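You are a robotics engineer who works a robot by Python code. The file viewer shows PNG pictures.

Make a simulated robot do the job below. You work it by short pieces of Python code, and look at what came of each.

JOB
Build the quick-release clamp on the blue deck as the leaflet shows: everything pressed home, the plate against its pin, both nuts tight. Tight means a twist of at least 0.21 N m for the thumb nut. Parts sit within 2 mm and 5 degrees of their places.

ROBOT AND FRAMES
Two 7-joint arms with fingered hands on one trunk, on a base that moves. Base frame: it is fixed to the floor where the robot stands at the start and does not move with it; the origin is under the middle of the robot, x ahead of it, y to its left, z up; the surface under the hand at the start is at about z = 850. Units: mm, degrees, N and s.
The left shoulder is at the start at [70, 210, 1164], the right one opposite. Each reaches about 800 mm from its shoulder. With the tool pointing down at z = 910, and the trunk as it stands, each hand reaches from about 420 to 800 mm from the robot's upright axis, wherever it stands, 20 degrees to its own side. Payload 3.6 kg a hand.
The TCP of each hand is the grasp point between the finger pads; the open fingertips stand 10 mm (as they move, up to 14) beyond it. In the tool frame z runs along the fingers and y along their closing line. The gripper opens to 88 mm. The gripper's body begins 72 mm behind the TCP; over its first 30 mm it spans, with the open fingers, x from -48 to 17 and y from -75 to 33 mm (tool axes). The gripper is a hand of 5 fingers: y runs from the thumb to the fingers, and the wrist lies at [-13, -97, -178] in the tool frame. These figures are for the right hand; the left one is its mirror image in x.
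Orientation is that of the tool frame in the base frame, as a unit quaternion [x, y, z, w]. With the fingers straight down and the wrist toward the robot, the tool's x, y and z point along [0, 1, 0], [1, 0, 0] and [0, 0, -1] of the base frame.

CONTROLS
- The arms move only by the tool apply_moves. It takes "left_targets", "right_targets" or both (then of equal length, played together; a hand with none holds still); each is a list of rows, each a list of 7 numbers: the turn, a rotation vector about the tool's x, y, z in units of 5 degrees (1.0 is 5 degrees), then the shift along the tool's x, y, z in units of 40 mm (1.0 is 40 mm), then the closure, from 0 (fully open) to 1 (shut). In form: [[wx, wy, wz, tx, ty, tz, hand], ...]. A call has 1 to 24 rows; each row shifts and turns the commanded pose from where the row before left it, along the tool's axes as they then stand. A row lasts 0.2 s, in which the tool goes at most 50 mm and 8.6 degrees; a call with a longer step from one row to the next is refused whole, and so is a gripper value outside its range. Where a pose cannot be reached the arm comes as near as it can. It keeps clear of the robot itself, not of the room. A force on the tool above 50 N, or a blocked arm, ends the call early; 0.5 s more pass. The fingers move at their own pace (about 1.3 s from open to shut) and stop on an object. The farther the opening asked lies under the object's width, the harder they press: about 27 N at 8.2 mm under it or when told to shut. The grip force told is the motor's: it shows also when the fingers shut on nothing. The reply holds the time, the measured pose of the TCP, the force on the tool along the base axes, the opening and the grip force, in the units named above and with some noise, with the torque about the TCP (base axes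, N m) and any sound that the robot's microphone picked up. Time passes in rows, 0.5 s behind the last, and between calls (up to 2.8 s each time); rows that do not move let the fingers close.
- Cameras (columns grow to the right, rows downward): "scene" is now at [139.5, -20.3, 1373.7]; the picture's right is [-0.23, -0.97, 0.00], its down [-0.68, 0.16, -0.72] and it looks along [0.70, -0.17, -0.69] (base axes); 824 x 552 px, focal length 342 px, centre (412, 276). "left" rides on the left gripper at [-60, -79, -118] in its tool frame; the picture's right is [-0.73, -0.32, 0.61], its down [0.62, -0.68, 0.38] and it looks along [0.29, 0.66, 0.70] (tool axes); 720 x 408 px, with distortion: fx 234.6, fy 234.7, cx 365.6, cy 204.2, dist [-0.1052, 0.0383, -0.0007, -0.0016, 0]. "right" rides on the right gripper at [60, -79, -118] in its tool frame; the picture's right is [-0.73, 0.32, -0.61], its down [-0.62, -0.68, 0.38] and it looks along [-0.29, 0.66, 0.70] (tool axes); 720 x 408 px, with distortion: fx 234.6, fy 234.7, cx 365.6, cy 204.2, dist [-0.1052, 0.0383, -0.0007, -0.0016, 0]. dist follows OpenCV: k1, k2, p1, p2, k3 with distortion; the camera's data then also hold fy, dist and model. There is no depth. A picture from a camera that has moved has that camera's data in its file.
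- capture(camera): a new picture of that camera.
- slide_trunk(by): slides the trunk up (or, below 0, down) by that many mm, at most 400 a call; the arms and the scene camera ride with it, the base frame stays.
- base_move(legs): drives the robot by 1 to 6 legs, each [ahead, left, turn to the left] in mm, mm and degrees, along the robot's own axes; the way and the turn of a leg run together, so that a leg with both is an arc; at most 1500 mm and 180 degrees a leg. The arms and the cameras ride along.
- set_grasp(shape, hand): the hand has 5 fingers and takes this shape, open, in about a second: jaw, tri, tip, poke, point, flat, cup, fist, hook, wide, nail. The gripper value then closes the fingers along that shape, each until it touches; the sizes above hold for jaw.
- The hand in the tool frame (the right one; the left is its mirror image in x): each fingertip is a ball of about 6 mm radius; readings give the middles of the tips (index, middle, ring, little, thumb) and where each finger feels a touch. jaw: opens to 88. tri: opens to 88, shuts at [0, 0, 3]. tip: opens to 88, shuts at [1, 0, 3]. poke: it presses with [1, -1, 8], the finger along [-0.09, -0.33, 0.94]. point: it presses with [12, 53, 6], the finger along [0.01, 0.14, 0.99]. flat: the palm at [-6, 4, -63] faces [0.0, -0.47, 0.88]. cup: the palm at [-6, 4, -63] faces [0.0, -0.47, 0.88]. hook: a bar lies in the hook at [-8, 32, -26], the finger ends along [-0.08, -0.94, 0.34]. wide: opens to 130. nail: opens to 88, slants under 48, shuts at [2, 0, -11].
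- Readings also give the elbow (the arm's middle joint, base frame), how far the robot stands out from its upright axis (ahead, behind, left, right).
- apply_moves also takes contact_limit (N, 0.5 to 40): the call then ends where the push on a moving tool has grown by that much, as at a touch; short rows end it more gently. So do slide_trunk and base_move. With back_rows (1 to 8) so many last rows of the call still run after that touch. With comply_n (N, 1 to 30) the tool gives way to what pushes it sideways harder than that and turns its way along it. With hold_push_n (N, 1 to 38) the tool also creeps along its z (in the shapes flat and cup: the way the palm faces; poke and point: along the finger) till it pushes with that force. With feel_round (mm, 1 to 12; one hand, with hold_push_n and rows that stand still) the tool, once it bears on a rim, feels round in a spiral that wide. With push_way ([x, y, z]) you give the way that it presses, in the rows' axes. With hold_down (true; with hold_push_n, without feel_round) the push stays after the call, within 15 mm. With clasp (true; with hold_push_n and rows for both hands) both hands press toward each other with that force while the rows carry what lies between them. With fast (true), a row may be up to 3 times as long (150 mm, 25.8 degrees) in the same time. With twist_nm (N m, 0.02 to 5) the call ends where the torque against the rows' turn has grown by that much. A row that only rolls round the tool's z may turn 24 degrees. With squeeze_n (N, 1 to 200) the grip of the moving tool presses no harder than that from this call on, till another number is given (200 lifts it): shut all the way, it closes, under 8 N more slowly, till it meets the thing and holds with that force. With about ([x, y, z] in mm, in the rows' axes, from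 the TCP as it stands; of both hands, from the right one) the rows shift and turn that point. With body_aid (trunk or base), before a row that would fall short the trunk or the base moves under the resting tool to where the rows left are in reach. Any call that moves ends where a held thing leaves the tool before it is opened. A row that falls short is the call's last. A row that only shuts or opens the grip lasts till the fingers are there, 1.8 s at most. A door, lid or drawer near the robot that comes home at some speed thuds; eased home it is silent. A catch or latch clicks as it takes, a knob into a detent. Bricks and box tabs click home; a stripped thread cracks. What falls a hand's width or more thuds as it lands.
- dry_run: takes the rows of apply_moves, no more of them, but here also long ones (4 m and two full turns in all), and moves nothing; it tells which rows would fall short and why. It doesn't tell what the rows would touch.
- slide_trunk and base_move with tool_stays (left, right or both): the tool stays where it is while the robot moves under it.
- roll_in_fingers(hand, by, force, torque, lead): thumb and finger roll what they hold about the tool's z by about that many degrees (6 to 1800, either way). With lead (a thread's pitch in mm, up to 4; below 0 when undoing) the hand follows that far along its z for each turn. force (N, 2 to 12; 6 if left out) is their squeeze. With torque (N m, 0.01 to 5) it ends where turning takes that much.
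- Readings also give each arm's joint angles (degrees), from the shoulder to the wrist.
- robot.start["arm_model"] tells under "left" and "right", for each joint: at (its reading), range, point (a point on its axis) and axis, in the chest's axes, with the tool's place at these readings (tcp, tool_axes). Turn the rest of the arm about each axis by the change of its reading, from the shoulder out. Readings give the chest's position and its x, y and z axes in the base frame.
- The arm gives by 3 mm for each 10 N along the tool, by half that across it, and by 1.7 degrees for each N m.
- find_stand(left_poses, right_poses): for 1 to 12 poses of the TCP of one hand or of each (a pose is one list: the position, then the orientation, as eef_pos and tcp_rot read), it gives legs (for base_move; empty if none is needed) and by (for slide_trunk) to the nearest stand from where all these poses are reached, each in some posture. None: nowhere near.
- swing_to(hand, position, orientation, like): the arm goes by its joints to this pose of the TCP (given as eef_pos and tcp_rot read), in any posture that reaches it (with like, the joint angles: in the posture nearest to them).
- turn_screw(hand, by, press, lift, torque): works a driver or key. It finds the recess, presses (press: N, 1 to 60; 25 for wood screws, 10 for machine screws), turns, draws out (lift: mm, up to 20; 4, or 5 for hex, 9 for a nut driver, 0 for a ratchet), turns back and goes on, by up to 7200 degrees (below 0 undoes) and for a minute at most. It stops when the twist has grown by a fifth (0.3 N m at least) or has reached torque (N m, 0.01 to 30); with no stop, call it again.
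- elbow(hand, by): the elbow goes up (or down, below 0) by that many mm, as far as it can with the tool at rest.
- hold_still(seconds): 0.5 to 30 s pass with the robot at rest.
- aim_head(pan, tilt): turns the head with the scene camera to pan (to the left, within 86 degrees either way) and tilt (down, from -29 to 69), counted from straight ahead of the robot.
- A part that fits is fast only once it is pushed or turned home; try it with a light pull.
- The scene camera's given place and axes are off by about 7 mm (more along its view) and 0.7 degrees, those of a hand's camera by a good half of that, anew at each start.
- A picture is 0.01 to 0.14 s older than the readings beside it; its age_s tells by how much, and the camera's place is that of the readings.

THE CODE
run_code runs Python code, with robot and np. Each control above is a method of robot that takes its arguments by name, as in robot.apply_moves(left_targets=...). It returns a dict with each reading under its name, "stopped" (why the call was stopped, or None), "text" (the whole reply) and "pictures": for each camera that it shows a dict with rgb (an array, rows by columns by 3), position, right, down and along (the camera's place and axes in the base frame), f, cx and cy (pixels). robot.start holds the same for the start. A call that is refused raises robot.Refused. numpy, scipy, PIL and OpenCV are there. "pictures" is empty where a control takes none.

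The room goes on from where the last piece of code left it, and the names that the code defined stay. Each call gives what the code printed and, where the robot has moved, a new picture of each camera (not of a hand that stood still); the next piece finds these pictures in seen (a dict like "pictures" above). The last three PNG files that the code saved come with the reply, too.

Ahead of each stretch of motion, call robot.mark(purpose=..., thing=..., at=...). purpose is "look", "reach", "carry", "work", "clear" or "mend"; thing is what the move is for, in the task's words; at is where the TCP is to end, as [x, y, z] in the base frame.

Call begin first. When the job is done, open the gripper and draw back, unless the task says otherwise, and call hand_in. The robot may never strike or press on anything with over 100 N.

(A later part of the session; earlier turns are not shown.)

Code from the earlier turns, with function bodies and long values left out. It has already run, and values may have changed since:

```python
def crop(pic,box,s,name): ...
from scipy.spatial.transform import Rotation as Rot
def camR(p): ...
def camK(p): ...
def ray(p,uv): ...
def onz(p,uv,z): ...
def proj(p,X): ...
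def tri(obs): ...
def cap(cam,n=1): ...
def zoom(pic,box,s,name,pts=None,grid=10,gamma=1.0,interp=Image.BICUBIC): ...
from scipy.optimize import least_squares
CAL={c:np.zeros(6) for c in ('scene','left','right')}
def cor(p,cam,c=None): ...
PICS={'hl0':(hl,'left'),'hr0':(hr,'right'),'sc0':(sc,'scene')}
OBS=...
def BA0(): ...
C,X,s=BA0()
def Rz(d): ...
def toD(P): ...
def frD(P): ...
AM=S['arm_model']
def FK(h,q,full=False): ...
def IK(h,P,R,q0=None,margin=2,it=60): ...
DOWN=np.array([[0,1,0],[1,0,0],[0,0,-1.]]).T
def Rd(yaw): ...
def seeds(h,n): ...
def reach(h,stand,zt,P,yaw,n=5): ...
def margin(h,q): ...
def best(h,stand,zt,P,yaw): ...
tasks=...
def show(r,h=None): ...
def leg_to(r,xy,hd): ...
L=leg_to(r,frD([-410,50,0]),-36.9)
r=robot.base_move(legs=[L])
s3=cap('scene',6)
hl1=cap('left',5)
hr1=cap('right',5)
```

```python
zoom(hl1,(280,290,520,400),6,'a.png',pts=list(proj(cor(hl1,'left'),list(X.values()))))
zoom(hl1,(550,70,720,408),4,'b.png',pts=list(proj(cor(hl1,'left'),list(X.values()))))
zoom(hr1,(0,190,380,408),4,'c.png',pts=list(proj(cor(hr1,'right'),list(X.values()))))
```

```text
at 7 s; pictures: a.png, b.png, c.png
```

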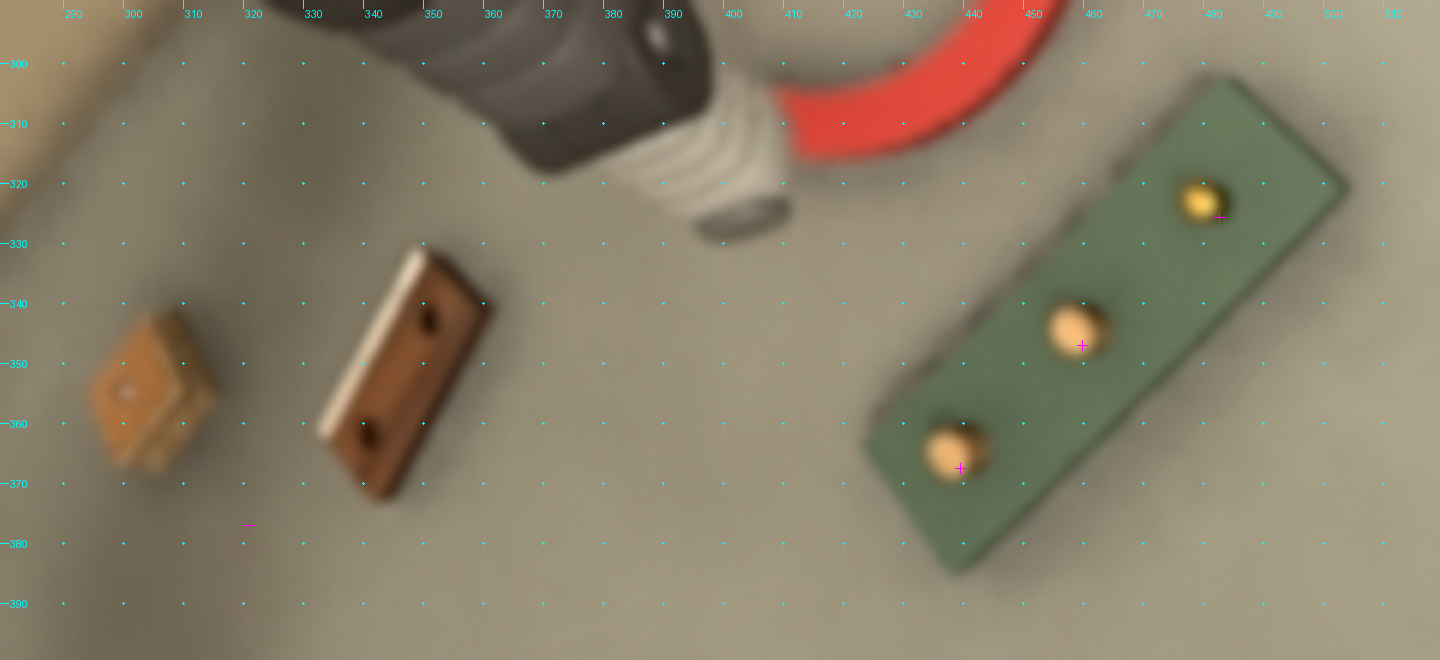

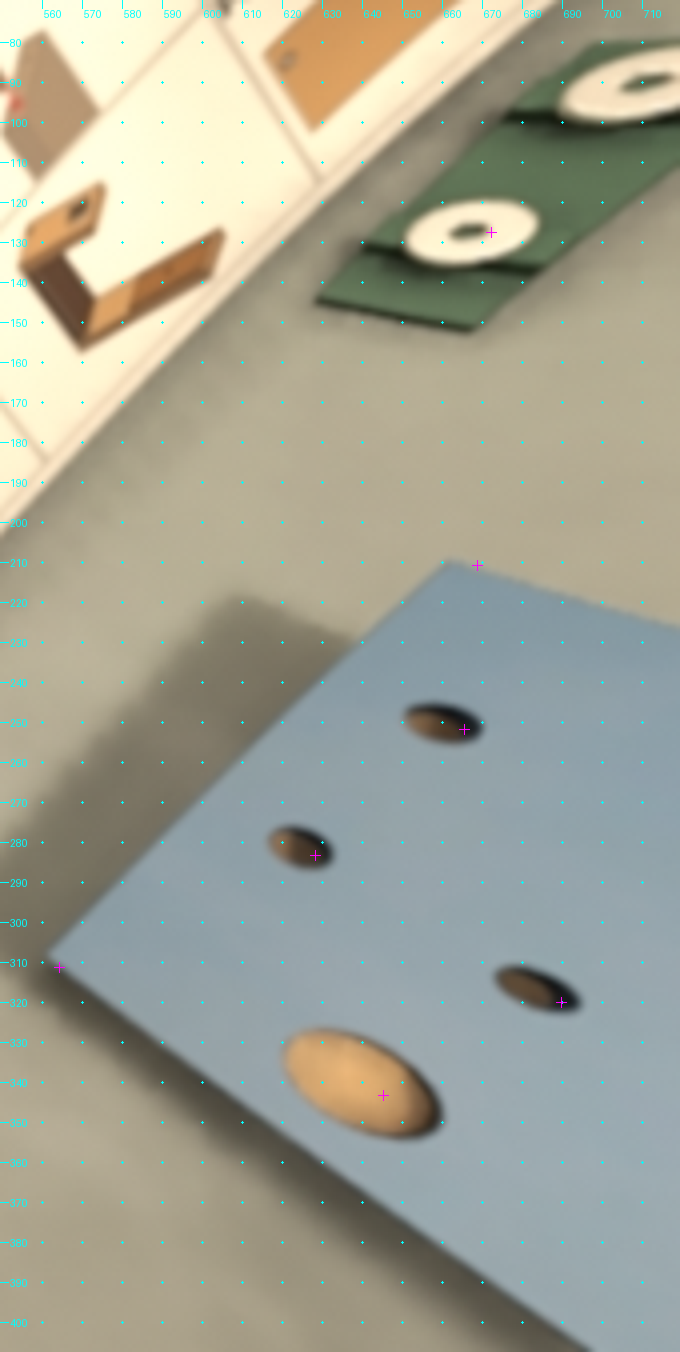

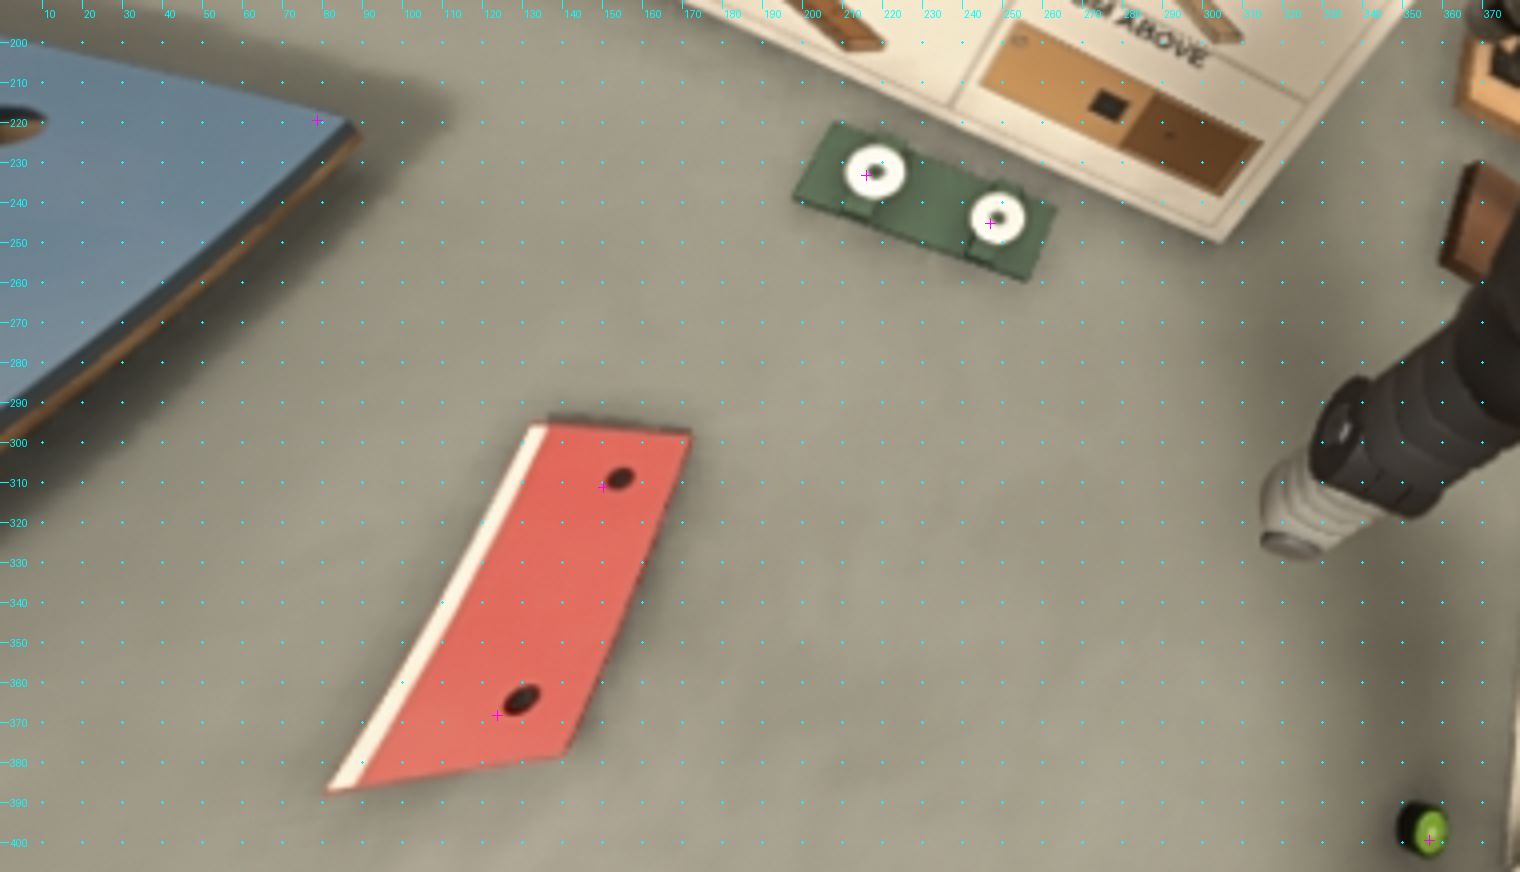

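```python
PICS.update({'s3':(s3,'scene'),'hl1':(hl1,'left'),'hr1':(hr1,'right')})
OBS['hl0'].pop('pl'); OBS['hl0']['pl']=(308.6,136.0)
OBS['s3']=dict(BL=(414.8,285.9),BR=(503.9,290.8),FL=(409.6,354.8),FR=(512.6,361.1),h1=(452.6,297.7),h2=(480.1,299.1),hp=(450.6,316.8),pk=(425.8,313.2),s1=(448.6,335.6),s2=(491.6,338.4),d1=(322.2,269.8),d2=(345.9,270.9),pin=(370.2,272.2),n1=(338.5,358.7),leafc=(423.2,264.4),pl=(230.6,198.4),bA=(258.2,227.5),bB=(279.2,224.7),w1=(565,287.25),w2=(594,288.6),rA=(564,350.5),rB=(578.25,386.9),rc1=(544.25,343.5),rc2=(569.5,341.75),rc3=(591.6,396.1),rc4=(563.4,398.25))
OBS['hl1']=dict(d1=(437.5,365.2),d2=(458.2,344.5),pin=(479.5,323.2),pl=(300.3,354.8),bA=(341.2,361.8),bB=(351,342.7),h1=(624.75,281.3),h2=(660.25,250.25),hp=(683.8,316.75),pk=(640.25,340.25),BL=(560.75,307.75),BR=(661.5,209.25),w1=(667,127.25),w2=(710.75,90.25))
OBS['hr1']=dict(BR=(86.25,218.75),w1=(218.25,232.25),w2=(249,244),rA=(154.5,309),rB=(129.75,364.5),lv=(357.25,397.5),rc1=(132.25,295.75),rc2=(172.5,297.75),rc3=(140.75,378),rc4=(80.75,387.75))
OBS['sc0'].update(bA=(211,175.4),bB=(226,174.4))
STAND={'hl0':0,'hr0':0,'sc0':0}
def shift(p,w,t,c=None):
    q=dict(p); R=Rot.from_rotvec(np.radians(w)).as_matrix(); c=np.array(p['position']) if c is None else c
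    q['position']=R@(np.array(p['position'])-c)+c+t
    for k in ('right','down','along'): q[k]=R@np.array(p[k])
    return q
FLAT=[['FL','FR','BR','BL','h1','h2','hp','pk'],['rA','rB','rc2','rc3'],['bA','bB'],['s1','s2'],['w1','w2'],['d1','d2']]
CP={}
def BA(verbose=True):
    global X
    cnt={}
    for o in OBS.values():
        for n in o: cnt[n]=cnt.get(n,0)+1
    names=sorted(n for n in cnt if cnt[n]>1); keys=list(OBS); cams=['scene','left','right']
    X0=[tri([(cor(*PICS[k]),o[n]) for k,o in OBS.items() if n in o])[0] for n in names]
    n0=21+6*len(keys)
    def pics(x):
        out={}
        for j,k in enumerate(keys):
            p=cor(PICS[k][0],PICS[k][1],x[6*cams.index(PICS[k][1]):][:6]); e=x[21+6*j:27+6*j]
            p=shift(p,e[:3],e[3:])
            if STAND.get(k,1)==0: p=shift(p,[0,0,x[20]],np.array([x[18],x[19],0]),np.zeros(3))
            out[k]=p
        return out
    def res(x):
        Xd=dict(zip(names,x[n0:].reshape(-1,3))); r=[]; pp=pics(x)
        for k,o in OBS.items():
            ns=[n for n in o if n in Xd]
            r+=list(((proj(pp[k],[Xd[n] for n in ns])-np.array([o[n] for n in ns]))/0.35).ravel())
        r+=list(x[0:6]/[.5,.5,.5,5,5,8])+list(x[6:12]/[.3,.3,.3,2.5,2.5,4])+list(x[12:18]/[.3,.3,.3,2.5,2.5,4])+list(x[18:21]/[4,4,.3])
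        r+=list((x[21:n0].reshape(-1,6)/[.05,.05,.05,.3,.3,.3]).ravel())
        for g in FLAT:
            zs=np.array([Xd[n][2] for n in g if n in Xd]); r+=list((zs-zs.mean())/.3)
        return np.array(r)
    s=least_squares(res,np.r_[CAL['scene'],CAL['left'],CAL['right'],np.zeros(n0-18),np.ravel(X0)],loss='soft_l1',max_nfev=25)
    for i,c in enumerate(cams): CAL[c]=s.x[6*i:6*i+6]
    X=dict(zip(names,s.x[n0:].reshape(-1,3))); CP.update(pics(s.x))
    sd=np.sqrt(np.diag(np.linalg.pinv(s.jac.T@s.jac)))
    print(CAL,'stand',s.x[18:21],'rms',np.sqrt(np.mean(s.fun**2))); print('sd',sd[:21])
    for k,o in OBS.items():
        bad={n:(proj(CP[k],X[n])[0]-o[n]).round(1) for n in o if n in X and np.abs(proj(CP[k],X[n])[0]-o[n]).max()>0.8}
        if bad: print(k,bad)
    if verbose:
        for i,n in enumerate(names): print(n,toD(X[n]),sd[n0+3*i:n0+3*i+3])
BA()
ps=[robot.capture(camera='left') for i in range(6)]
print(np.array([p['pictures']['left']['position'] for p in ps])); print(ps[0].keys())
```

```text
{'scene': array([-0.85, -0.38, -0.29, -2.76,  0.43, -3.87]), 'left': array([-0.34, -0.  , -0.08,  1.38,  2.85,  1.45]), 'right': array([-0.45,  0.28, -0.06,  3.72,  0.75, -5.78])} stand [-3.74 -0.05  0.  ] rms 0.6109049319908507
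sd [0.16 0.2  0.17 2.09 2.52 2.72 0.18 0.16 0.17 2.21 2.39 3.35 0.19 0.21 0.16 2.94 1.79 3.47 3.71 2.14 0.07]
hl0 {'pl': array([-1.7,  0.1])}
BL [ 61.41  73.48 913.47] [2.73 2.38 4.47]
BR [ 62.65 -73.45 913.35] [2.41 2.78 4.47]
FL [-62.76  72.12 913.52] [2.18 2.1  4.47]
FR [-62.37 -74.19 913.51] [1.9  2.44 4.47]
bA [238.15 425.45 857.5 ] [5.19 3.5  5.19]
bB [250.9  383.19 857.48] [5.12 3.33 5.19]
d1 [114.79 250.95 876.88] [3.6  2.62 4.78]
d2 [115.11 205.81 876.94] [3.45 2.53 4.78]
h1 [ 41.71  10.89 913.65] [2.47 2.44 4.47]
h2 [ 41.87 -33.4  913.63] [2.38 2.57 4.47]
hp [  5.31  13.9  913.68] [2.29 2.33 4.47]
leafc [164.25  63.3  850.61] [3.65 2.77 5.08]
lv [ -88.22 -531.06  860.23] [2.58 5.11 5.04]
n1 [-51.47 187.48 859.26] [2.65 2.25 4.92]
pin [115.08 160.41 876.33] [3.31 2.49 4.79]
pk [  8.64  52.41 913.62] [2.39 2.27 4.47]
pl [314.1  512.35 870.61] [6.32 4.09 5.34]
rA [ -10.3  -174.69  856.97] [2.02 3.05 4.82]
rB [ -70.16 -183.76  857.04] [1.83 2.92 4.82]
rc1 [  -0.33 -144.9   857.87] [2.09 2.94 4.93]
rc2 [   7.22 -187.2   856.93] [2.12 3.17 4.83]
rc3 [ -82.26 -201.15  856.87] [1.83 2.99 4.83]
rc4 [ -88.95 -158.44  856.57] [1.79 2.76 4.89]
s1 [-41.05  18.25 934.4 ] [2.21 2.2  4.37]
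s2 [-40.21 -42.44 934.47] [2.07 2.38 4.36]
w1 [ 117.29 -200.86  861.46] [2.56 3.59 4.82]
w2 [ 118.04 -253.17  861.27] [2.53 3.88 4.82]
[[ 913.6  124.3 1272.2]
 [ 913.6  124.3 1272.2]
 [ 913.6  124.3 1272.2]
 [ 913.6  124.3 1272.2]
 [ 913.6  124.3 1272.2]
 [ 913.6  124.3 1272.2]]
dict_keys(['stopped', 'text', 'taken', 'pictures'])
at 7 s; pictures: none, as the robot has not moved
```

```python
from scipy.spatial.transform import Slerp
RDk=Rz(21.9)
LAST={'r':r}; GR={'left':0.0,'right':0.0}; CMD={}
def pose(h,r=None):
    r=r or LAST['r']; return toD(r[h+'_eef_pos']),RDk@Rot.from_quat(r[h+'_tcp_rot']).as_matrix()
def ypr(R):
    return Rot.from_matrix(R@DOWN.T).as_euler('ZYX',degrees=True)
def rep(r,h):
    LAST['r']=r
    for hh in ([h] if h in('left','right') else ['left','right']):
        P,R=pose(hh,r)
        print(f"[{hh}] t={r['time_s']} P",P,'ypr',ypr(R),'F',RDk@np.array(r[hh+'_force']),'T',RDk@np.array(r[hh+'_torque']),'gap',r[hh+'_finger_gap'],'gf',r[hh+'_grasp_force'],'q',np.round(r[hh+'_joint angles']).astype(int))
    if r.get('stopped'): print('STOPPED:',r['stopped'])
    known={'stopped','text','pictures','time_s','trunk travel left (down, up)','robot x, y, heading','stands out','chest position','chest axes','head pan, tilt'}
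    for k in r:
        if k not in known and not any(k==f'{s_}_{x}' for s_ in ('left','right') for x in ['eef_pos','tcp_rot','force','torque','finger_gap','grasp_force','shape','fingertips','joint angles','elbow']): print('  ',k,':',r[k])
    return r
def path(P0,R0,g0,wps,vmax=42,wmax=7.5,blend=35,n=None,ease=True):
    """wps: list of (P,R,g) with None = keep. returns list of (P,R,g) per row"""
    Ps=[np.array(P0,float)];Rs=[R0];gs=[g0]
    for P,R,g in wps:
        Ps.append(Ps[-1] if P is None else np.array(P,float)); Rs.append(Rs[-1] if R is None else R); gs.append(gs[-1] if g is None else g)
    d=[max(np.linalg.norm(Ps[i+1]-Ps[i])/vmax,np.degrees(Rot.from_matrix(Rs[i].T@Rs[i+1]).magnitude())/wmax,1e-3) for i in range(len(wps))]
    s=np.r_[0,np.cumsum(d)]; Ps=np.array(Ps); sl=Slerp(s,Rot.from_matrix(np.array(Rs)))
    def lin(u): return np.array([np.interp(u,s,Ps[:,k]) for k in range(3)])
    def pos(u):
        for i in range(1,len(s)-1):
            w=min(blend/vmax,d[i-1]/2,d[i]/2)
            if abs(u-s[i])<w:
                t=(u-s[i]+w)/(2*w); return (1-t)**2*lin(s[i]-w)+2*t*(1-t)*Ps[i]+t*t*lin(s[i]+w)
        return lin(u)
    if n is None: n=max(1,int(np.ceil(s[-1]+(1.0 if ease and s[-1]>0.5 else 0))))
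    v=np.ones(n)
    if ease and n>=3: v[0]=.55; v[-1]=.45
    us=np.minimum(np.cumsum(v)/v.sum()*s[-1],s[-1])
    return [(pos(u),sl(u).as_matrix(),float(np.interp(u,s,gs))) for u in us]
def torows(P,R,seq):
    rows=[]
    for P1,R1,g in seq:
        rows.append([float(x) for x in np.r_[np.degrees(Rot.from_matrix(R.T@R1).as_rotvec())/5,R.T@(P1-P)/40,np.clip(g,0,1)]]); P,R=P1,R1
    return rows
def start(h):
    return CMD[h] if CMD.get(h) is not None else pose(h)
def plan(h,wps,hold=0,**k):
    P,R=start(h); seq=path(P,R,GR[h],wps,**k); seq+= [seq[-1]]*hold
    return torows(P,R,seq),seq
def dry(h,wps,**k):
    rows,seq=plan(h,wps,**k); print(len(rows),'rows'); 
    if len(rows)>24: rows,seq=plan(h,wps,**{**k,'n':24})
    d=robot.dry_run(**{h+'_targets':rows}); print(d['text']); return d
def go(h,wps,hold=0,opts={},**k):
    rows,seq=plan(h,wps,hold,**k)
    for i in range(0,len(rows),24):
        r=robot.apply_moves(**{h+'_targets':rows[i:i+24]},**opts)
        if r['stopped']: break
    GR[h]=seq[-1][2]
    CMD[h]=None if (r['stopped'] or any(o in opts for o in ('hold_push_n','comply_n','feel_round'))) else seq[-1][:2]
    return rep(r,h)
def mark(p,t,at): robot.mark(purpose=p,thing=t,at=[float(round(x,1)) for x in frD(at)])
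print(pose('left')[0],ypr(pose('left')[1]))
d1=toD(X['d1']); tgt=d1+[0,0,43]
dry('left',[(tgt+[0,0,60],Rd(-22),0.5),(tgt,Rd(-22),0.62)])
mark('reach','dowel',tgt)
r=rep(robot.set_grasp(shape='tip',hand='left'),'left'); print(r['left_fingertips'])
r=go('left',[(tgt+[0,0,60],Rd(-22),0.55),(tgt,Rd(-22),0.66)],hold=1); print(r['left_fingertips'],tgt)
```

```text
[ 150.53  126.17 1154.6 ] [-14.2   0.2   0.1]
8 rows
every row is in reach
left fingertips at the last pose, as now bent (base frame): [[1055.0, 217.0, 919.0], [1066.0, 226.0, 918.0], [1075.0, 237.0, 921.0], [1083.0, 247.0, 937.0], [987.0, 289.0, 919.0]]
[left] t=8.3 P [ 149.08  127.64 1155.5 ] ypr [-14.2    0.1    0.05] F [-0.22  0.56 -0.3 ] T [ 0.02 -0.   -0.01] gap 88.0 gf 0.1 q [119  54 -95 108  82 -81  56]
[[0.2, 49.1, 2.3], [6.8, -2.7, -37.4], [20.4, -5.9, -42.9], [30.5, -7.9, -45.6], [-0.1, -50.7, 0.0]]
[left] t=11.4 P [114.5  248.78 919.6 ] ypr [-22.05   0.     0.  ] F [ 0.48  0.41 -0.6 ] T [ 0.01 -0.01  0.01] gap 29.3 gf 0.0 q [ 106   82 -121  124   56  -48   48]
   left joints allow a turn about the tool's z of : [120.0, -80.0]
[[-0.3, 21.5, 4.2], [7.5, -2.9, -40.5], [20.8, -5.8, -46.1], [30.1, -7.3, -53.0], [0.0, -22.3, 2.7]] [114.79 250.95 919.88]
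at 11 s; pictures: scene, left
```

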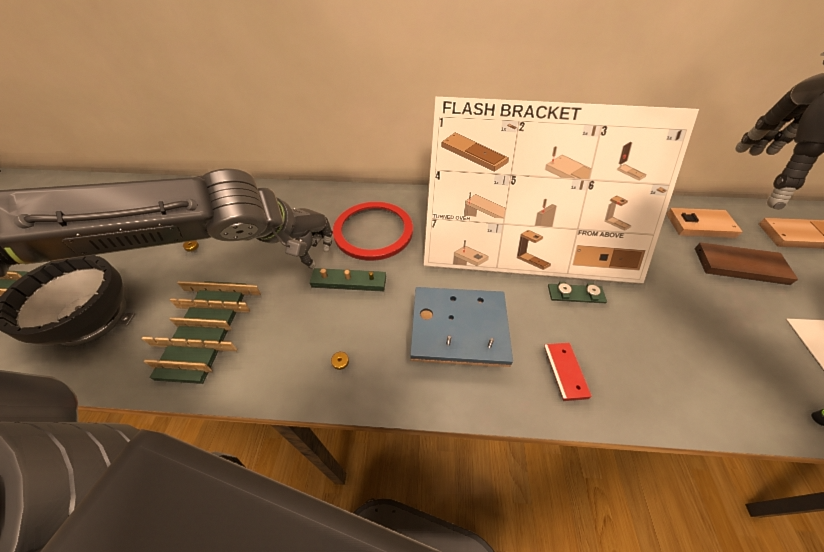

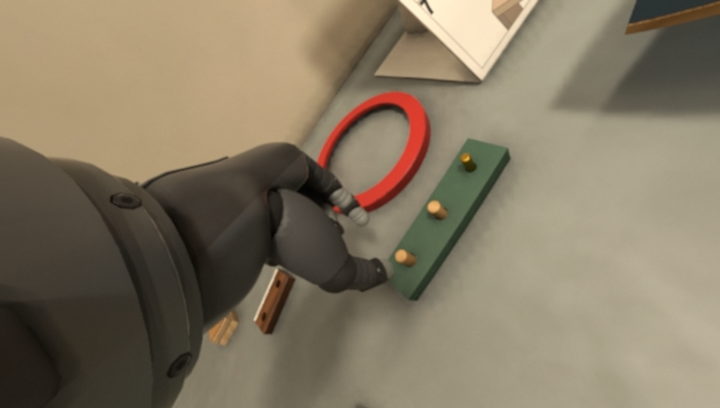

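```python
def start(h): return pose(h)
hl2=cap('left',4); s4=cap('scene',3)
zoom(hl2,(320,130,520,310),7,'a.png',pts=list(proj(cor(hl2,'left'),list(X.values()))))
zoom(hl2,(195,260,305,355),10,'b.png',pts=list(proj(cor(hl2,'left'),list(X.values()))))
zoom(s4,(280,215,400,300),10,'c.png',pts=list(proj(cor(s4,'scene'),list(X.values()))))
print(s4['position'],s3['position'],s4['along'],s3['along'],r['chest position'])
```

```text
[ 582.5  214.6 1366.4] [ 583.5  213.7 1364.3] [ 0.61 -0.2  -0.77] [ 0.61 -0.2  -0.77] [463.1, 270.0, 1166.1]
at 11 s; pictures: a.png, b.png, c.png
```

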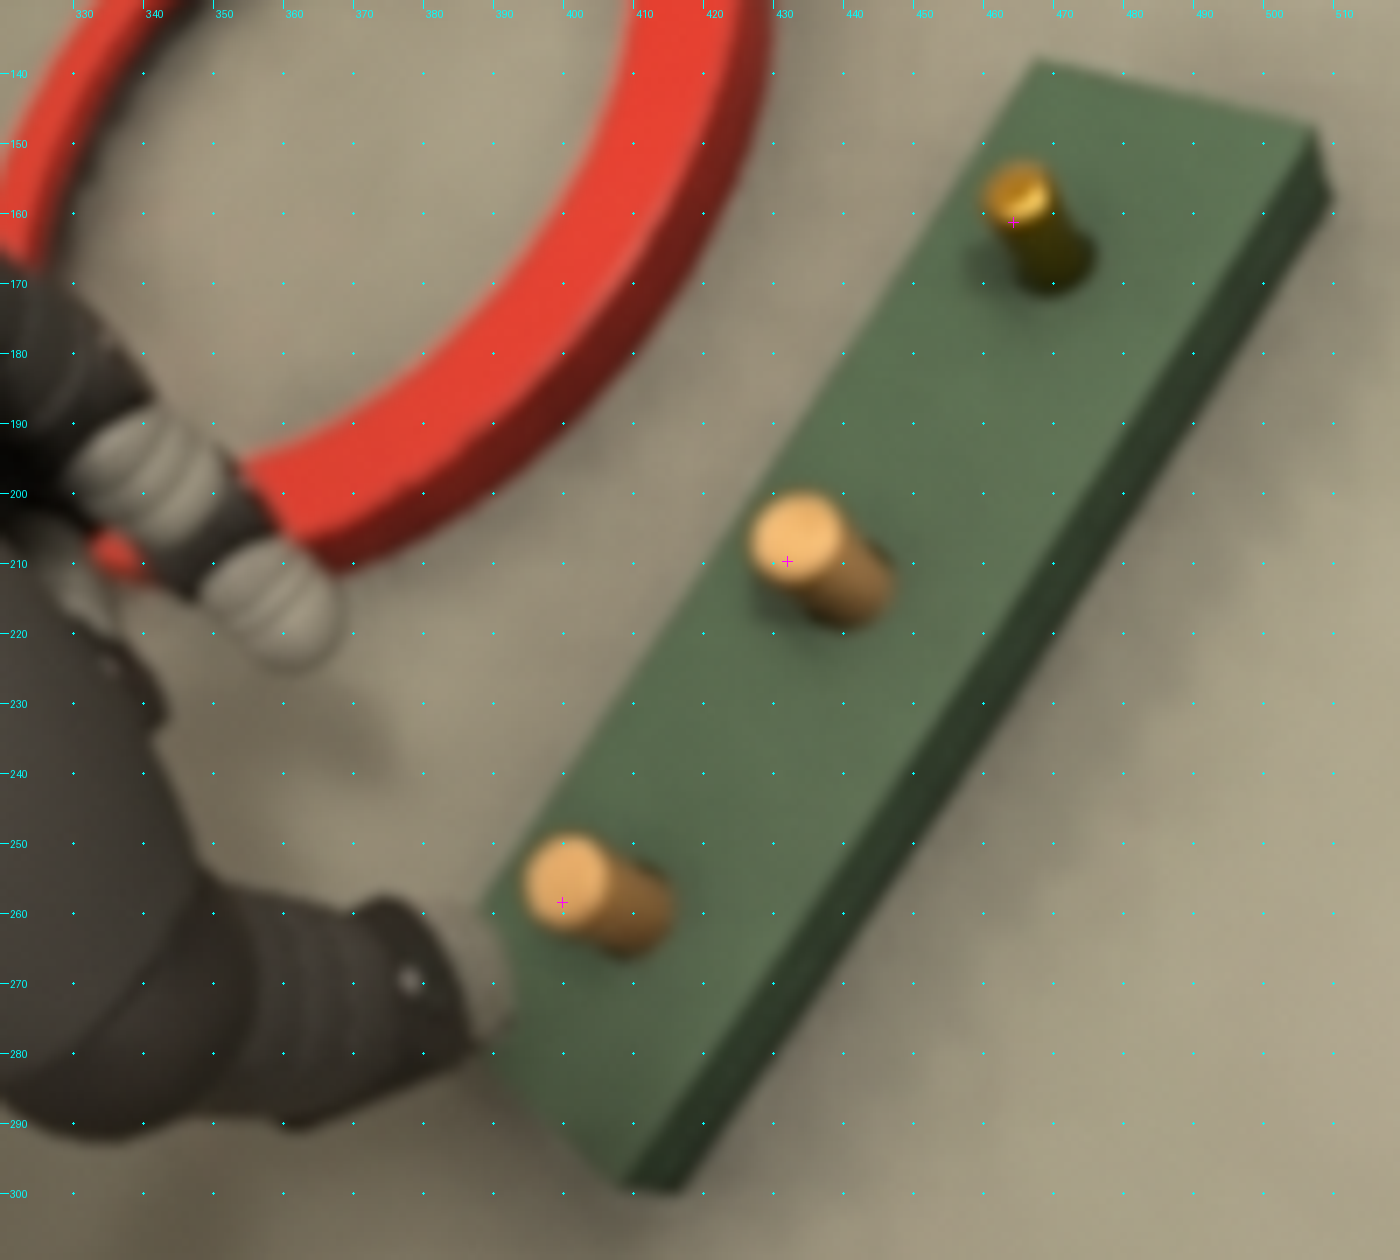

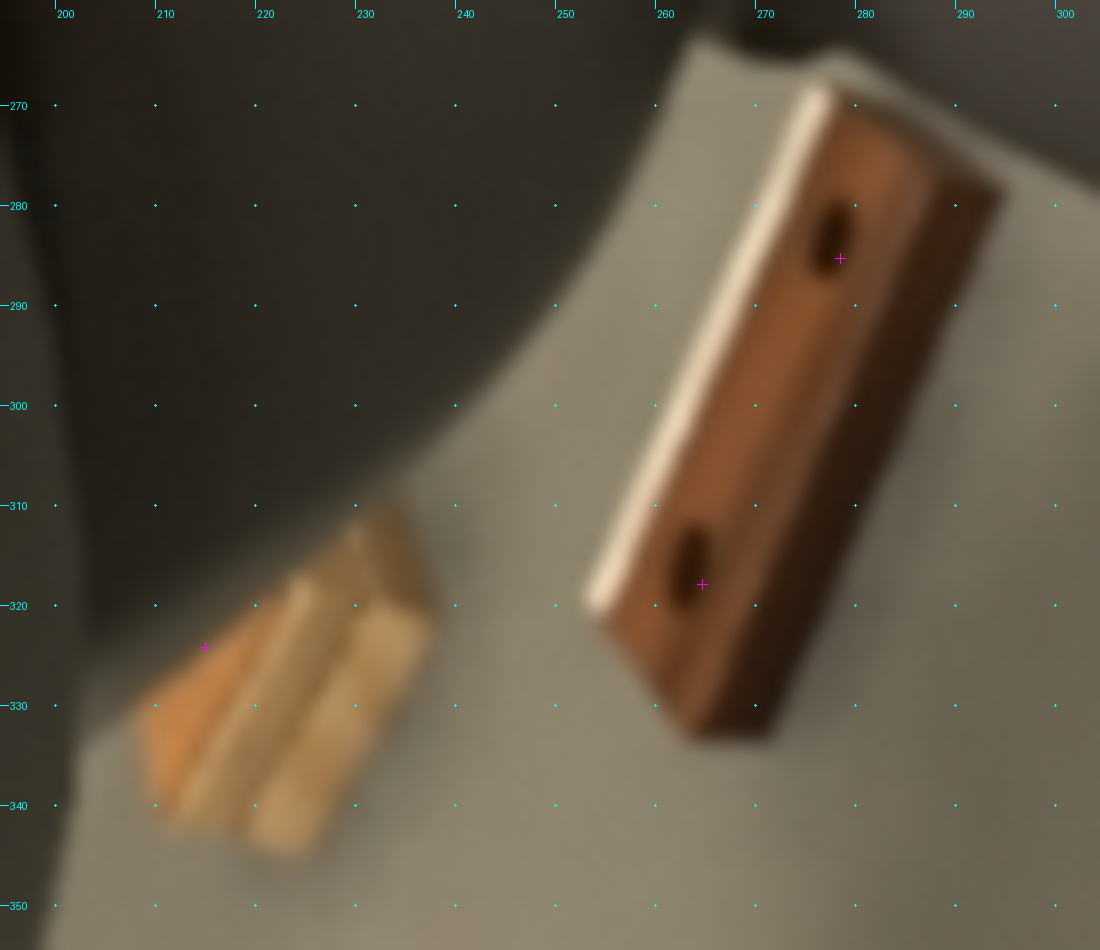

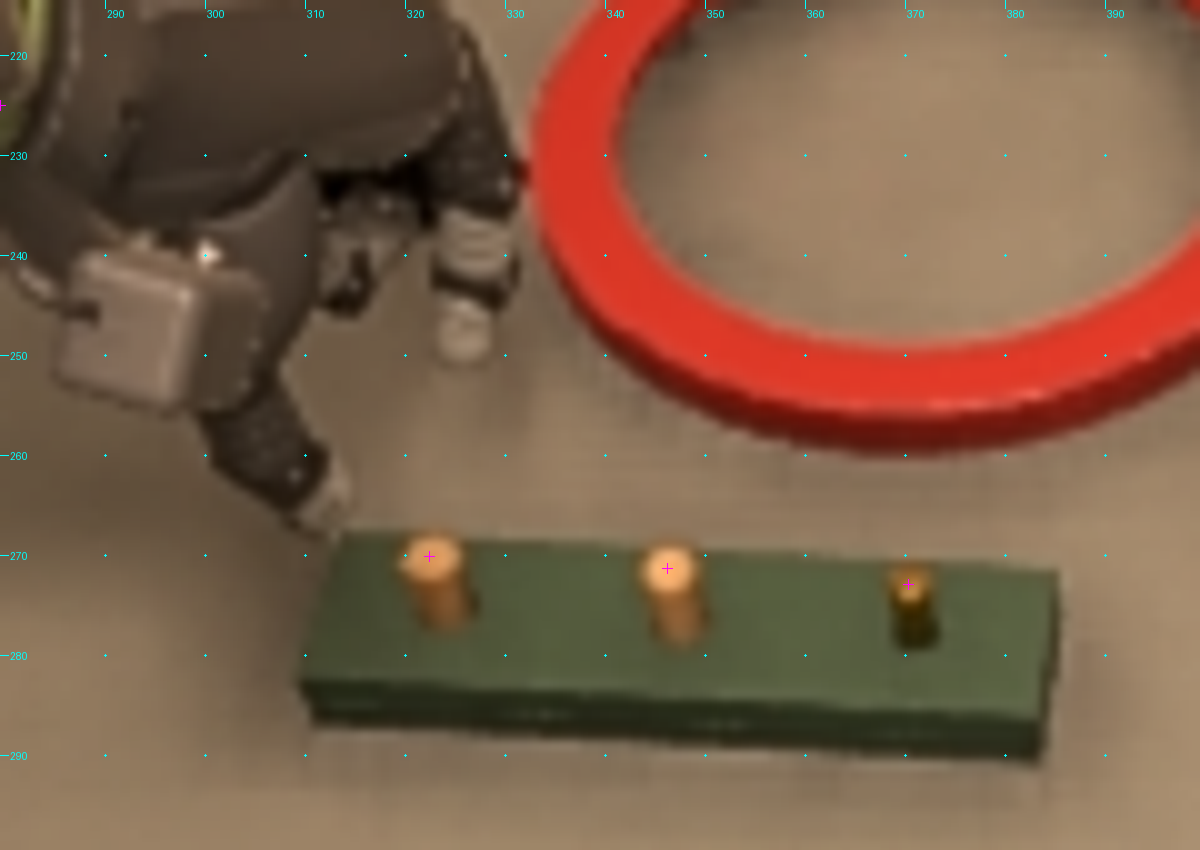

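```python
PICS.update({'hl2':(hl2,'left'),'s4':(s4,'scene')})
OBS['hl2']=dict(d1=(400.4,255.4),d2=(433.2,206.1),pin=(464.6,156.9),kBR=(467.5,137.8),kFR=(507.2,147.5),kFL=(407.8,298.6),kBL=(387.8,258.8),kFRb=(510.2,157.6),kFLb=(416.8,299.9),bA=(263.5,316.2),bB=(277.5,283.4))
OBS['s3'].update(kBL=(312.9,267.4),kBR=(385.2,271.1),kFL=(308.6,281.6),kFR=(383.5,285.8),kFLb=(310.2,285.9),kFRb=(383.2,290.4))
OBS['hl1'].update(kBR=(482.5,301.5),kBL=(422.8,362.8))
OBS['s4']=dict(d1=(322.6,270.2),d2=(346.4,271.3),pin=(370.5,272.8))
OBS['hl0'].pop('pl')
FLAT+= [['kBR','kFR','kFL','kBL'],['kFRb','kFLb']]
def tipw(r,h,i):
    return np.array(r[h+'_eef_pos'])+Rot.from_quat(r[h+'_tcp_rot']).as_matrix()@np.array(r[h+'_fingertips'][i])
BA()
T=[tipw(r,'left',0),tipw(r,'left',4)]
zoom(hl2,(330,185,420,300),10,'a.png',pts=list(proj(CP['hl2'],T)))
zoom(s4,(290,225,350,285),14,'b.png',pts=list(proj(CP['s4'],T)))
```

```text
{'scene': array([-0.77, -0.31, -0.42, -3.06,  1.4 , -3.9 ]), 'left': array([-0.35,  0.14, -0.21,  2.  ,  3.93, -0.88]), 'right': array([-0.44,  0.33, -0.16,  2.44,  1.17, -8.63])} stand [ 0.03  1.61 -0.01] rms 1.5566638749066373
sd [0.15 0.18 0.15 2.02 2.42 2.68 0.14 0.16 0.14 2.17 1.97 2.55 0.18 0.21 0.14 2.39 1.84 2.82 1.92 1.63 0.07]
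s3 {'kBL': array([6.5, 0.2])}
hl1 {'kBR': array([0.9, 0. ]), 'kBL': array([ 5.5, -4.4])}
hl2 {'kBL': array([-0.3,  1.1])}
BL [ 58.25  72.63 917.54] [1.59 1.91 3.09]
BR [ 59.62 -73.04 917.53] [1.58 2.   3.09]
FL [-64.9   71.09 917.61] [1.58 1.8  3.09]
FR [-64.27 -73.79 917.62] [1.54 1.88 3.09]
bA [232.2  420.39 862.71] [2.33 2.45 3.36]
bB [244.85 378.77 862.69] [2.3  2.4  3.36]
d1 [110.9  248.48 880.97] [1.73 2.01 3.17]
d2 [111.21 203.64 881.08] [1.66 2.01 3.16]
h1 [ 38.78  10.58 917.76] [1.55 1.89 3.09]
h2 [ 38.98 -33.33 917.78] [1.55 1.93 3.09]
hp [  2.68  13.52 917.78] [1.52 1.85 3.09]
kBL [129.05 261.17 864.73] [1.8  2.43 3.16]
kBR [130.18 134.01 864.61] [1.6  2.04 3.13]
kFL [ 93.65 273.18 864.63] [1.69 2.01 3.15]
kFLb [ 92.97 272.59 851.09] [1.74 2.02 3.28]
kFR [ 94.52 133.54 864.55] [1.56 2.04 3.15]
kFRb [ 93.94 134.27 851.03] [1.58 2.05 3.26]
leafc [160.15  62.4  855.42] [2.28 2.15 3.45]
lv [ -89.43 -526.78  865.57] [2.34 3.09 3.47]
n1 [-53.75 185.28 863.56] [1.83 1.85 3.32]
pin [111.54 158.71 880.9 ] [1.61 2.01 3.12]
pk [  5.96  51.71 917.69] [1.53 1.84 3.09]
pl [307.37 506.72 875.23] [3.49 3.03 3.86]
rA [ -12.55 -173.52  861.94] [1.64 2.1  3.17]
rB [ -71.87 -182.55  861.99] [1.61 2.07 3.17]
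rc1 [  -2.71 -143.98  862.8 ] [1.64 2.07 3.33]
rc2 [   4.83 -185.9   861.89] [1.71 2.15 3.18]
rc3 [ -83.84 -199.81  861.82] [1.64 2.11 3.18]
rc4 [ -90.52 -157.48  861.41] [1.58 2.03 3.27]
s1 [-43.28  17.86 938.26] [1.65 1.81 3.1 ]
s2 [-42.35 -42.25 938.35] [1.61 1.87 3.1 ]
w1 [ 113.8  -199.31  866.76] [1.79 2.28 3.17]
w2 [ 114.6  -251.19  866.61] [1.86 2.38 3.17]
at 11 s; pictures: a.png, b.png
```

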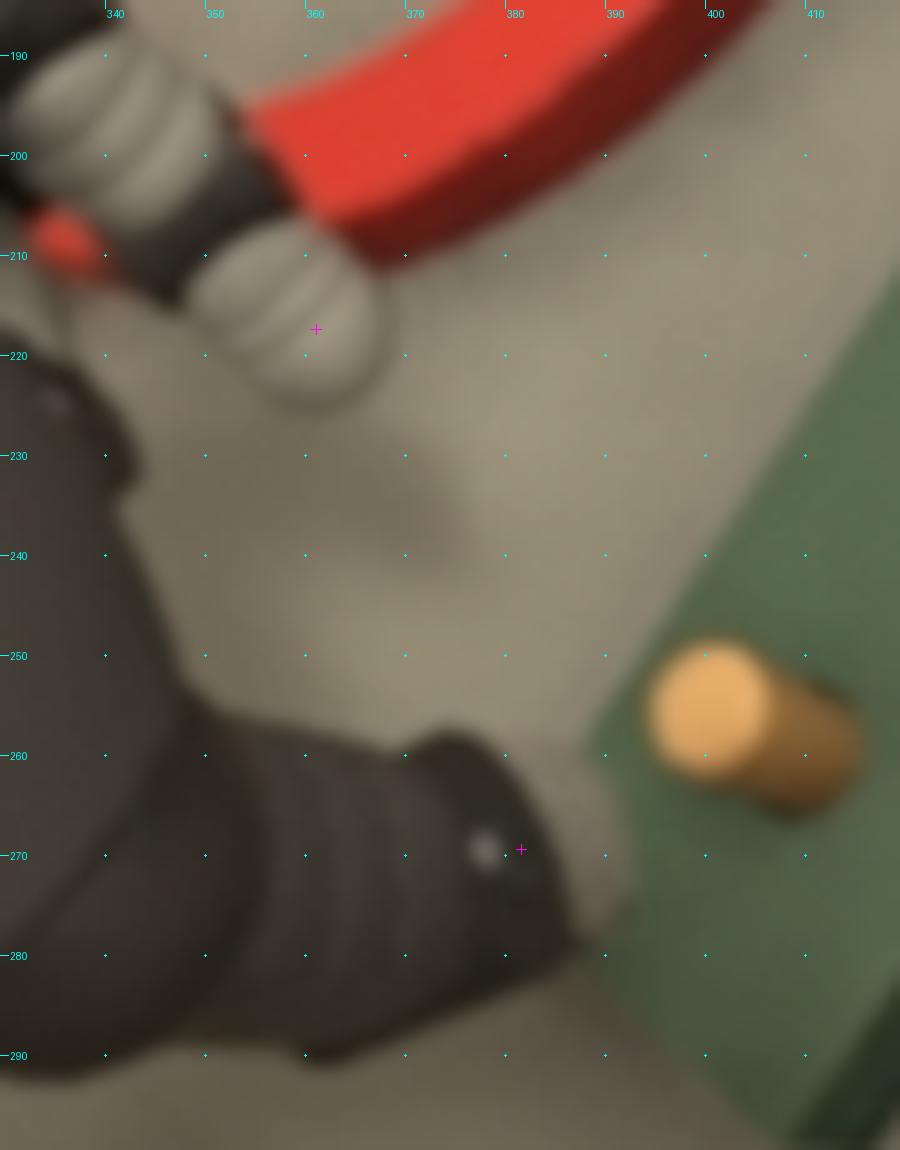

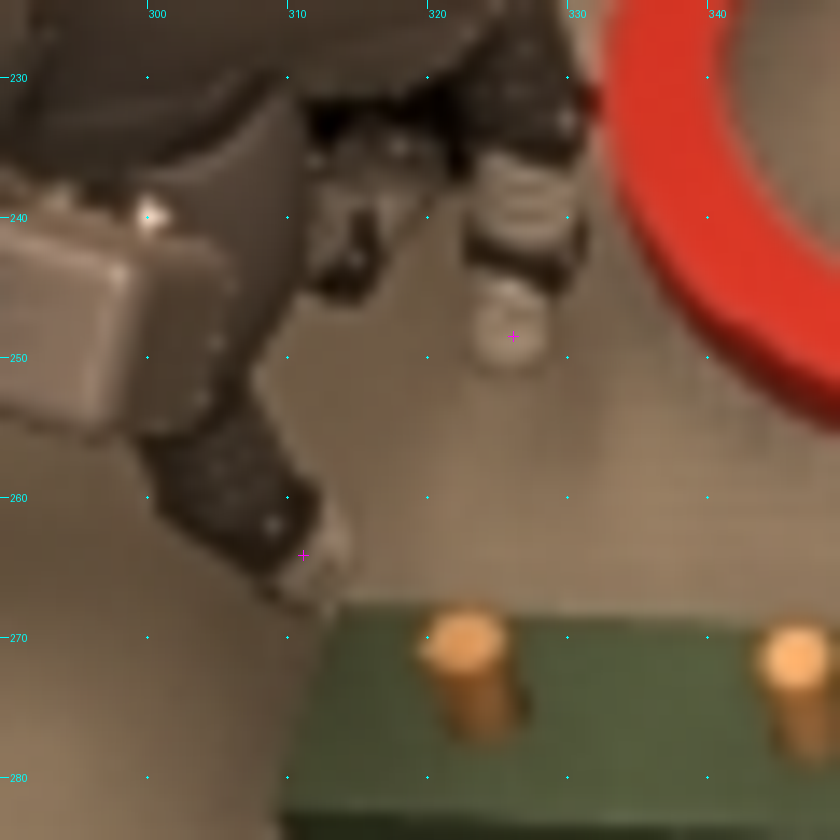

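```python
OBS['hl2'].pop('kBL')
KNOWN=[('hl2',T[0],(360.7,217.5),0.6),('hl2',T[1],(382.5,269.3),1.2),('s4',T[0],(325.8,248.2),0.5),('s4',T[1],(311.3,264.4),0.8)]
def BA(verbose=True):
    global X
    cnt={}
    for o in OBS.values():
        for n in o: cnt[n]=cnt.get(n,0)+1
    names=sorted(n for n in cnt if cnt[n]>1); keys=list(OBS); cams=['scene','left','right']
    X0=[tri([(cor(*PICS[k]),o[n]) for k,o in OBS.items() if n in o])[0] for n in names]
    n0=21+6*len(keys); cache={}
    def pics(x):
        out={}
        for j,k in enumerate(keys):
            c=x[6*cams.index(PICS[k][1]):][:6]; e=x[21+6*j:27+6*j]; key=(k,c.tobytes(),e.tobytes(),x[18:21].tobytes())
            if key not in cache:
                p=shift(cor(PICS[k][0],PICS[k][1],c),e[:3],e[3:])
                if STAND.get(k,1)==0: p=shift(p,[0,0,x[20]],np.array([x[18],x[19],0]),np.zeros(3))
                cache[key]=p
            out[k]=cache[key]
        return out
    def res(x):
        Xd=dict(zip(names,x[n0:].reshape(-1,3))); r=[]; pp=pics(x)
        for k,o in OBS.items():
            ns=[n for n in o if n in Xd]
            if ns: r+=list(((proj(pp[k],[Xd[n] for n in ns])-np.array([o[n] for n in ns]))/0.35).ravel())
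        for k,P,uv,sg in KNOWN: r+=list((proj(pp[k],P)[0]-uv)/sg)
        r+=list(x[0:6]/[.5,.5,.5,5,5,8])+list(x[6:12]/[.3,.3,.3,2.5,2.5,4])+list(x[12:18]/[.3,.3,.3,2.5,2.5,4])+list(x[18:21]/[4,4,.3])
        r+=list((x[21:n0].reshape(-1,6)/[.06,.06,.06,.35,.35,.35]).ravel())
        for g in FLAT:
            zs=np.array([Xd[n][2] for n in g if n in Xd])
            if len(zs)>1: r+=list((zs-zs.mean())/.3)
        for n,z,sg in ZK:
            if n in Xd: r.append((Xd[n][2]-z)/sg)
        return np.array(r)
    s=least_squares(res,np.r_[CAL['scene'],CAL['left'],CAL['right'],np.zeros(n0-18),np.ravel(X0)],loss='soft_l1',max_nfev=14)
    for i,c in enumerate(cams): CAL[c]=s.x[6*i:6*i+6]
    X=dict(zip(names,s.x[n0:].reshape(-1,3))); CP.update(pics(s.x))
    sd=np.sqrt(np.diag(np.linalg.pinv(s.jac.T@s.jac)))
    print(CAL,'stand',s.x[18:21],'rms',np.sqrt(np.mean(s.fun**2)))
    for k,o in OBS.items():
        bad={n:(proj(CP[k],X[n])[0]-o[n]).round(1) for n in o if n in X and np.abs(proj(CP[k],X[n])[0]-o[n]).max()>0.8}
        if bad: print(k,bad)
    print('known',[(proj(CP[k],P)[0]-uv).round(1) for k,P,uv,sg in KNOWN])
    for i,n in enumerate(names):
        if verbose is True or (verbose and n in verbose): print(n,toD(X[n]),sd[n0+3*i:n0+3*i+3])
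ZK=[]
BA()
def dia(p,X0,px): return px*((X0-p['position'])@p['along'])/p['f']
print('dowel dia',dia(CP['hl2'],X['d2'],12.8),'pin',dia(CP['hl2'],X['pin'],8.8))
```

```text
{'scene': array([-0.79, -0.36, -0.38, -2.73,  1.34, -3.08]), 'left': array([-0.4 ,  0.11, -0.17,  2.3 ,  3.74, -0.43]), 'right': array([-0.4 ,  0.28, -0.13,  2.05,  1.37, -8.02])} stand [ 0.43  1.67 -0.03] rms 0.5439656376391468
hl1 {'kBR': array([ 0.9, -0.2])}
known [array([ 0.1, -0. ]), array([-1.1,  0.4]), array([0.3, 0.2]), array([-0.1, -0.3])]
BL [ 58.3   72.79 917.3 ] [1.32 0.75 1.64]
BR [ 59.69 -72.71 917.25] [1.38 1.04 1.66]
FL [-64.69  71.29 917.36] [1.35 0.87 1.65]
FR [-64.1  -73.49 917.36] [1.37 1.15 1.66]
bA [232.08 420.27 862.76] [2.03 0.94 1.87]
bB [244.67 378.65 862.73] [2.02 0.84 1.87]
d1 [110.82 248.42 880.99] [1.4  0.47 1.63]
d2 [111.14 203.69 881.07] [1.35 0.52 1.61]
h1 [ 38.85  10.8  917.5 ] [1.31 0.84 1.64]
h2 [ 39.06 -33.07 917.5 ] [1.33 0.94 1.65]
hp [  2.77  13.73 917.53] [1.28 0.85 1.65]
kBL [129.95 274.2  863.65] [1.48 0.74 1.65]
kBR [130.44 134.08 863.78] [1.34 0.73 1.62]
kFL [ 94.12 273.35 863.71] [1.39 0.5  1.65]
kFLb [ 93.12 272.59 850.83] [1.47 0.53 1.9 ]
kFR [ 94.92 133.4  863.64] [1.3  0.8  1.64]
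kFRb [ 94.04 134.45 850.76] [1.31 0.9  1.86]
leafc [160.11  62.64 855.15] [2.08 0.9  2.2 ]
lv [ -89.08 -526.17  864.73] [2.22 2.75 2.52]
n1 [-53.65 185.35 863.6 ] [1.54 0.83 1.99]
pin [111.53 158.86 880.72] [1.33 0.6  1.56]
pk [  6.04  51.88 917.45] [1.27 0.78 1.64]
pl [306.95 506.41 875.52] [3.19 1.66 2.56]
rA [ -12.38 -173.08  861.49] [1.48 1.38 1.92]
rB [ -71.65 -182.11  861.54] [1.46 1.45 1.93]
rc1 [  -2.56 -143.56  862.39] [1.47 1.31 2.16]
rc2 [   4.98 -185.44  861.44] [1.56 1.44 1.94]
rc3 [ -83.61 -199.36  861.37] [1.5  1.53 1.95]
rc4 [ -90.3  -157.06  861.01] [1.43 1.41 2.13]
s1 [-43.09  18.05 937.99] [1.45 0.93 1.7 ]
s2 [-42.19 -42.01 938.06] [1.43 1.06 1.7 ]
w1 [ 113.86 -198.85  866.21] [1.62 1.46 1.84]
w2 [ 114.66 -250.68  866.04] [1.7  1.64 1.85]
dowel dia 9.569139525854162 pin 6.549937129350988
at 11 s; pictures: none, as the robot has not moved
```

```python
tgt=np.array([110.8,248.4,878.5])
mark('reach','dowel',tgt)
r=go('left',[(tgt,Rd(-22),0.72)],n=4,hold=1); print(r['left_fingertips'])
hl3=cap('left',3); s5=cap('scene',3)
T=[tipw(r,'left',0),tipw(r,'left',4)]
zoom(hl3,(330,130,520,300),7,'a.png',pts=list(proj(cor(hl3,'left'),T+list(X.values()))))
zoom(s5,(290,235,390,300),12,'b.png',pts=list(proj(cor(s5,'scene'),T+list(X.values()))))
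```

```text
[left] t=12.7 P [109.36 250.05 879.3 ] ypr [-22.05   0.     0.  ] F [-0.22  0.02  0.5 ] T [-0.01  0.01  0.01] gap 27.4 gf 0.0 q [ 100   80 -123  122   47  -43   54]
   left joints allow a turn about the tool's z of : [20.0, -110.0]
[[0.0, 17.8, 2.5], [7.0, -3.5, -38.9], [20.8, -5.8, -46.1], [30.3, -7.1, -50.4], [-0.1, -19.2, 2.2]]
at 13 s; pictures: scene, left, a.png, b.png
```

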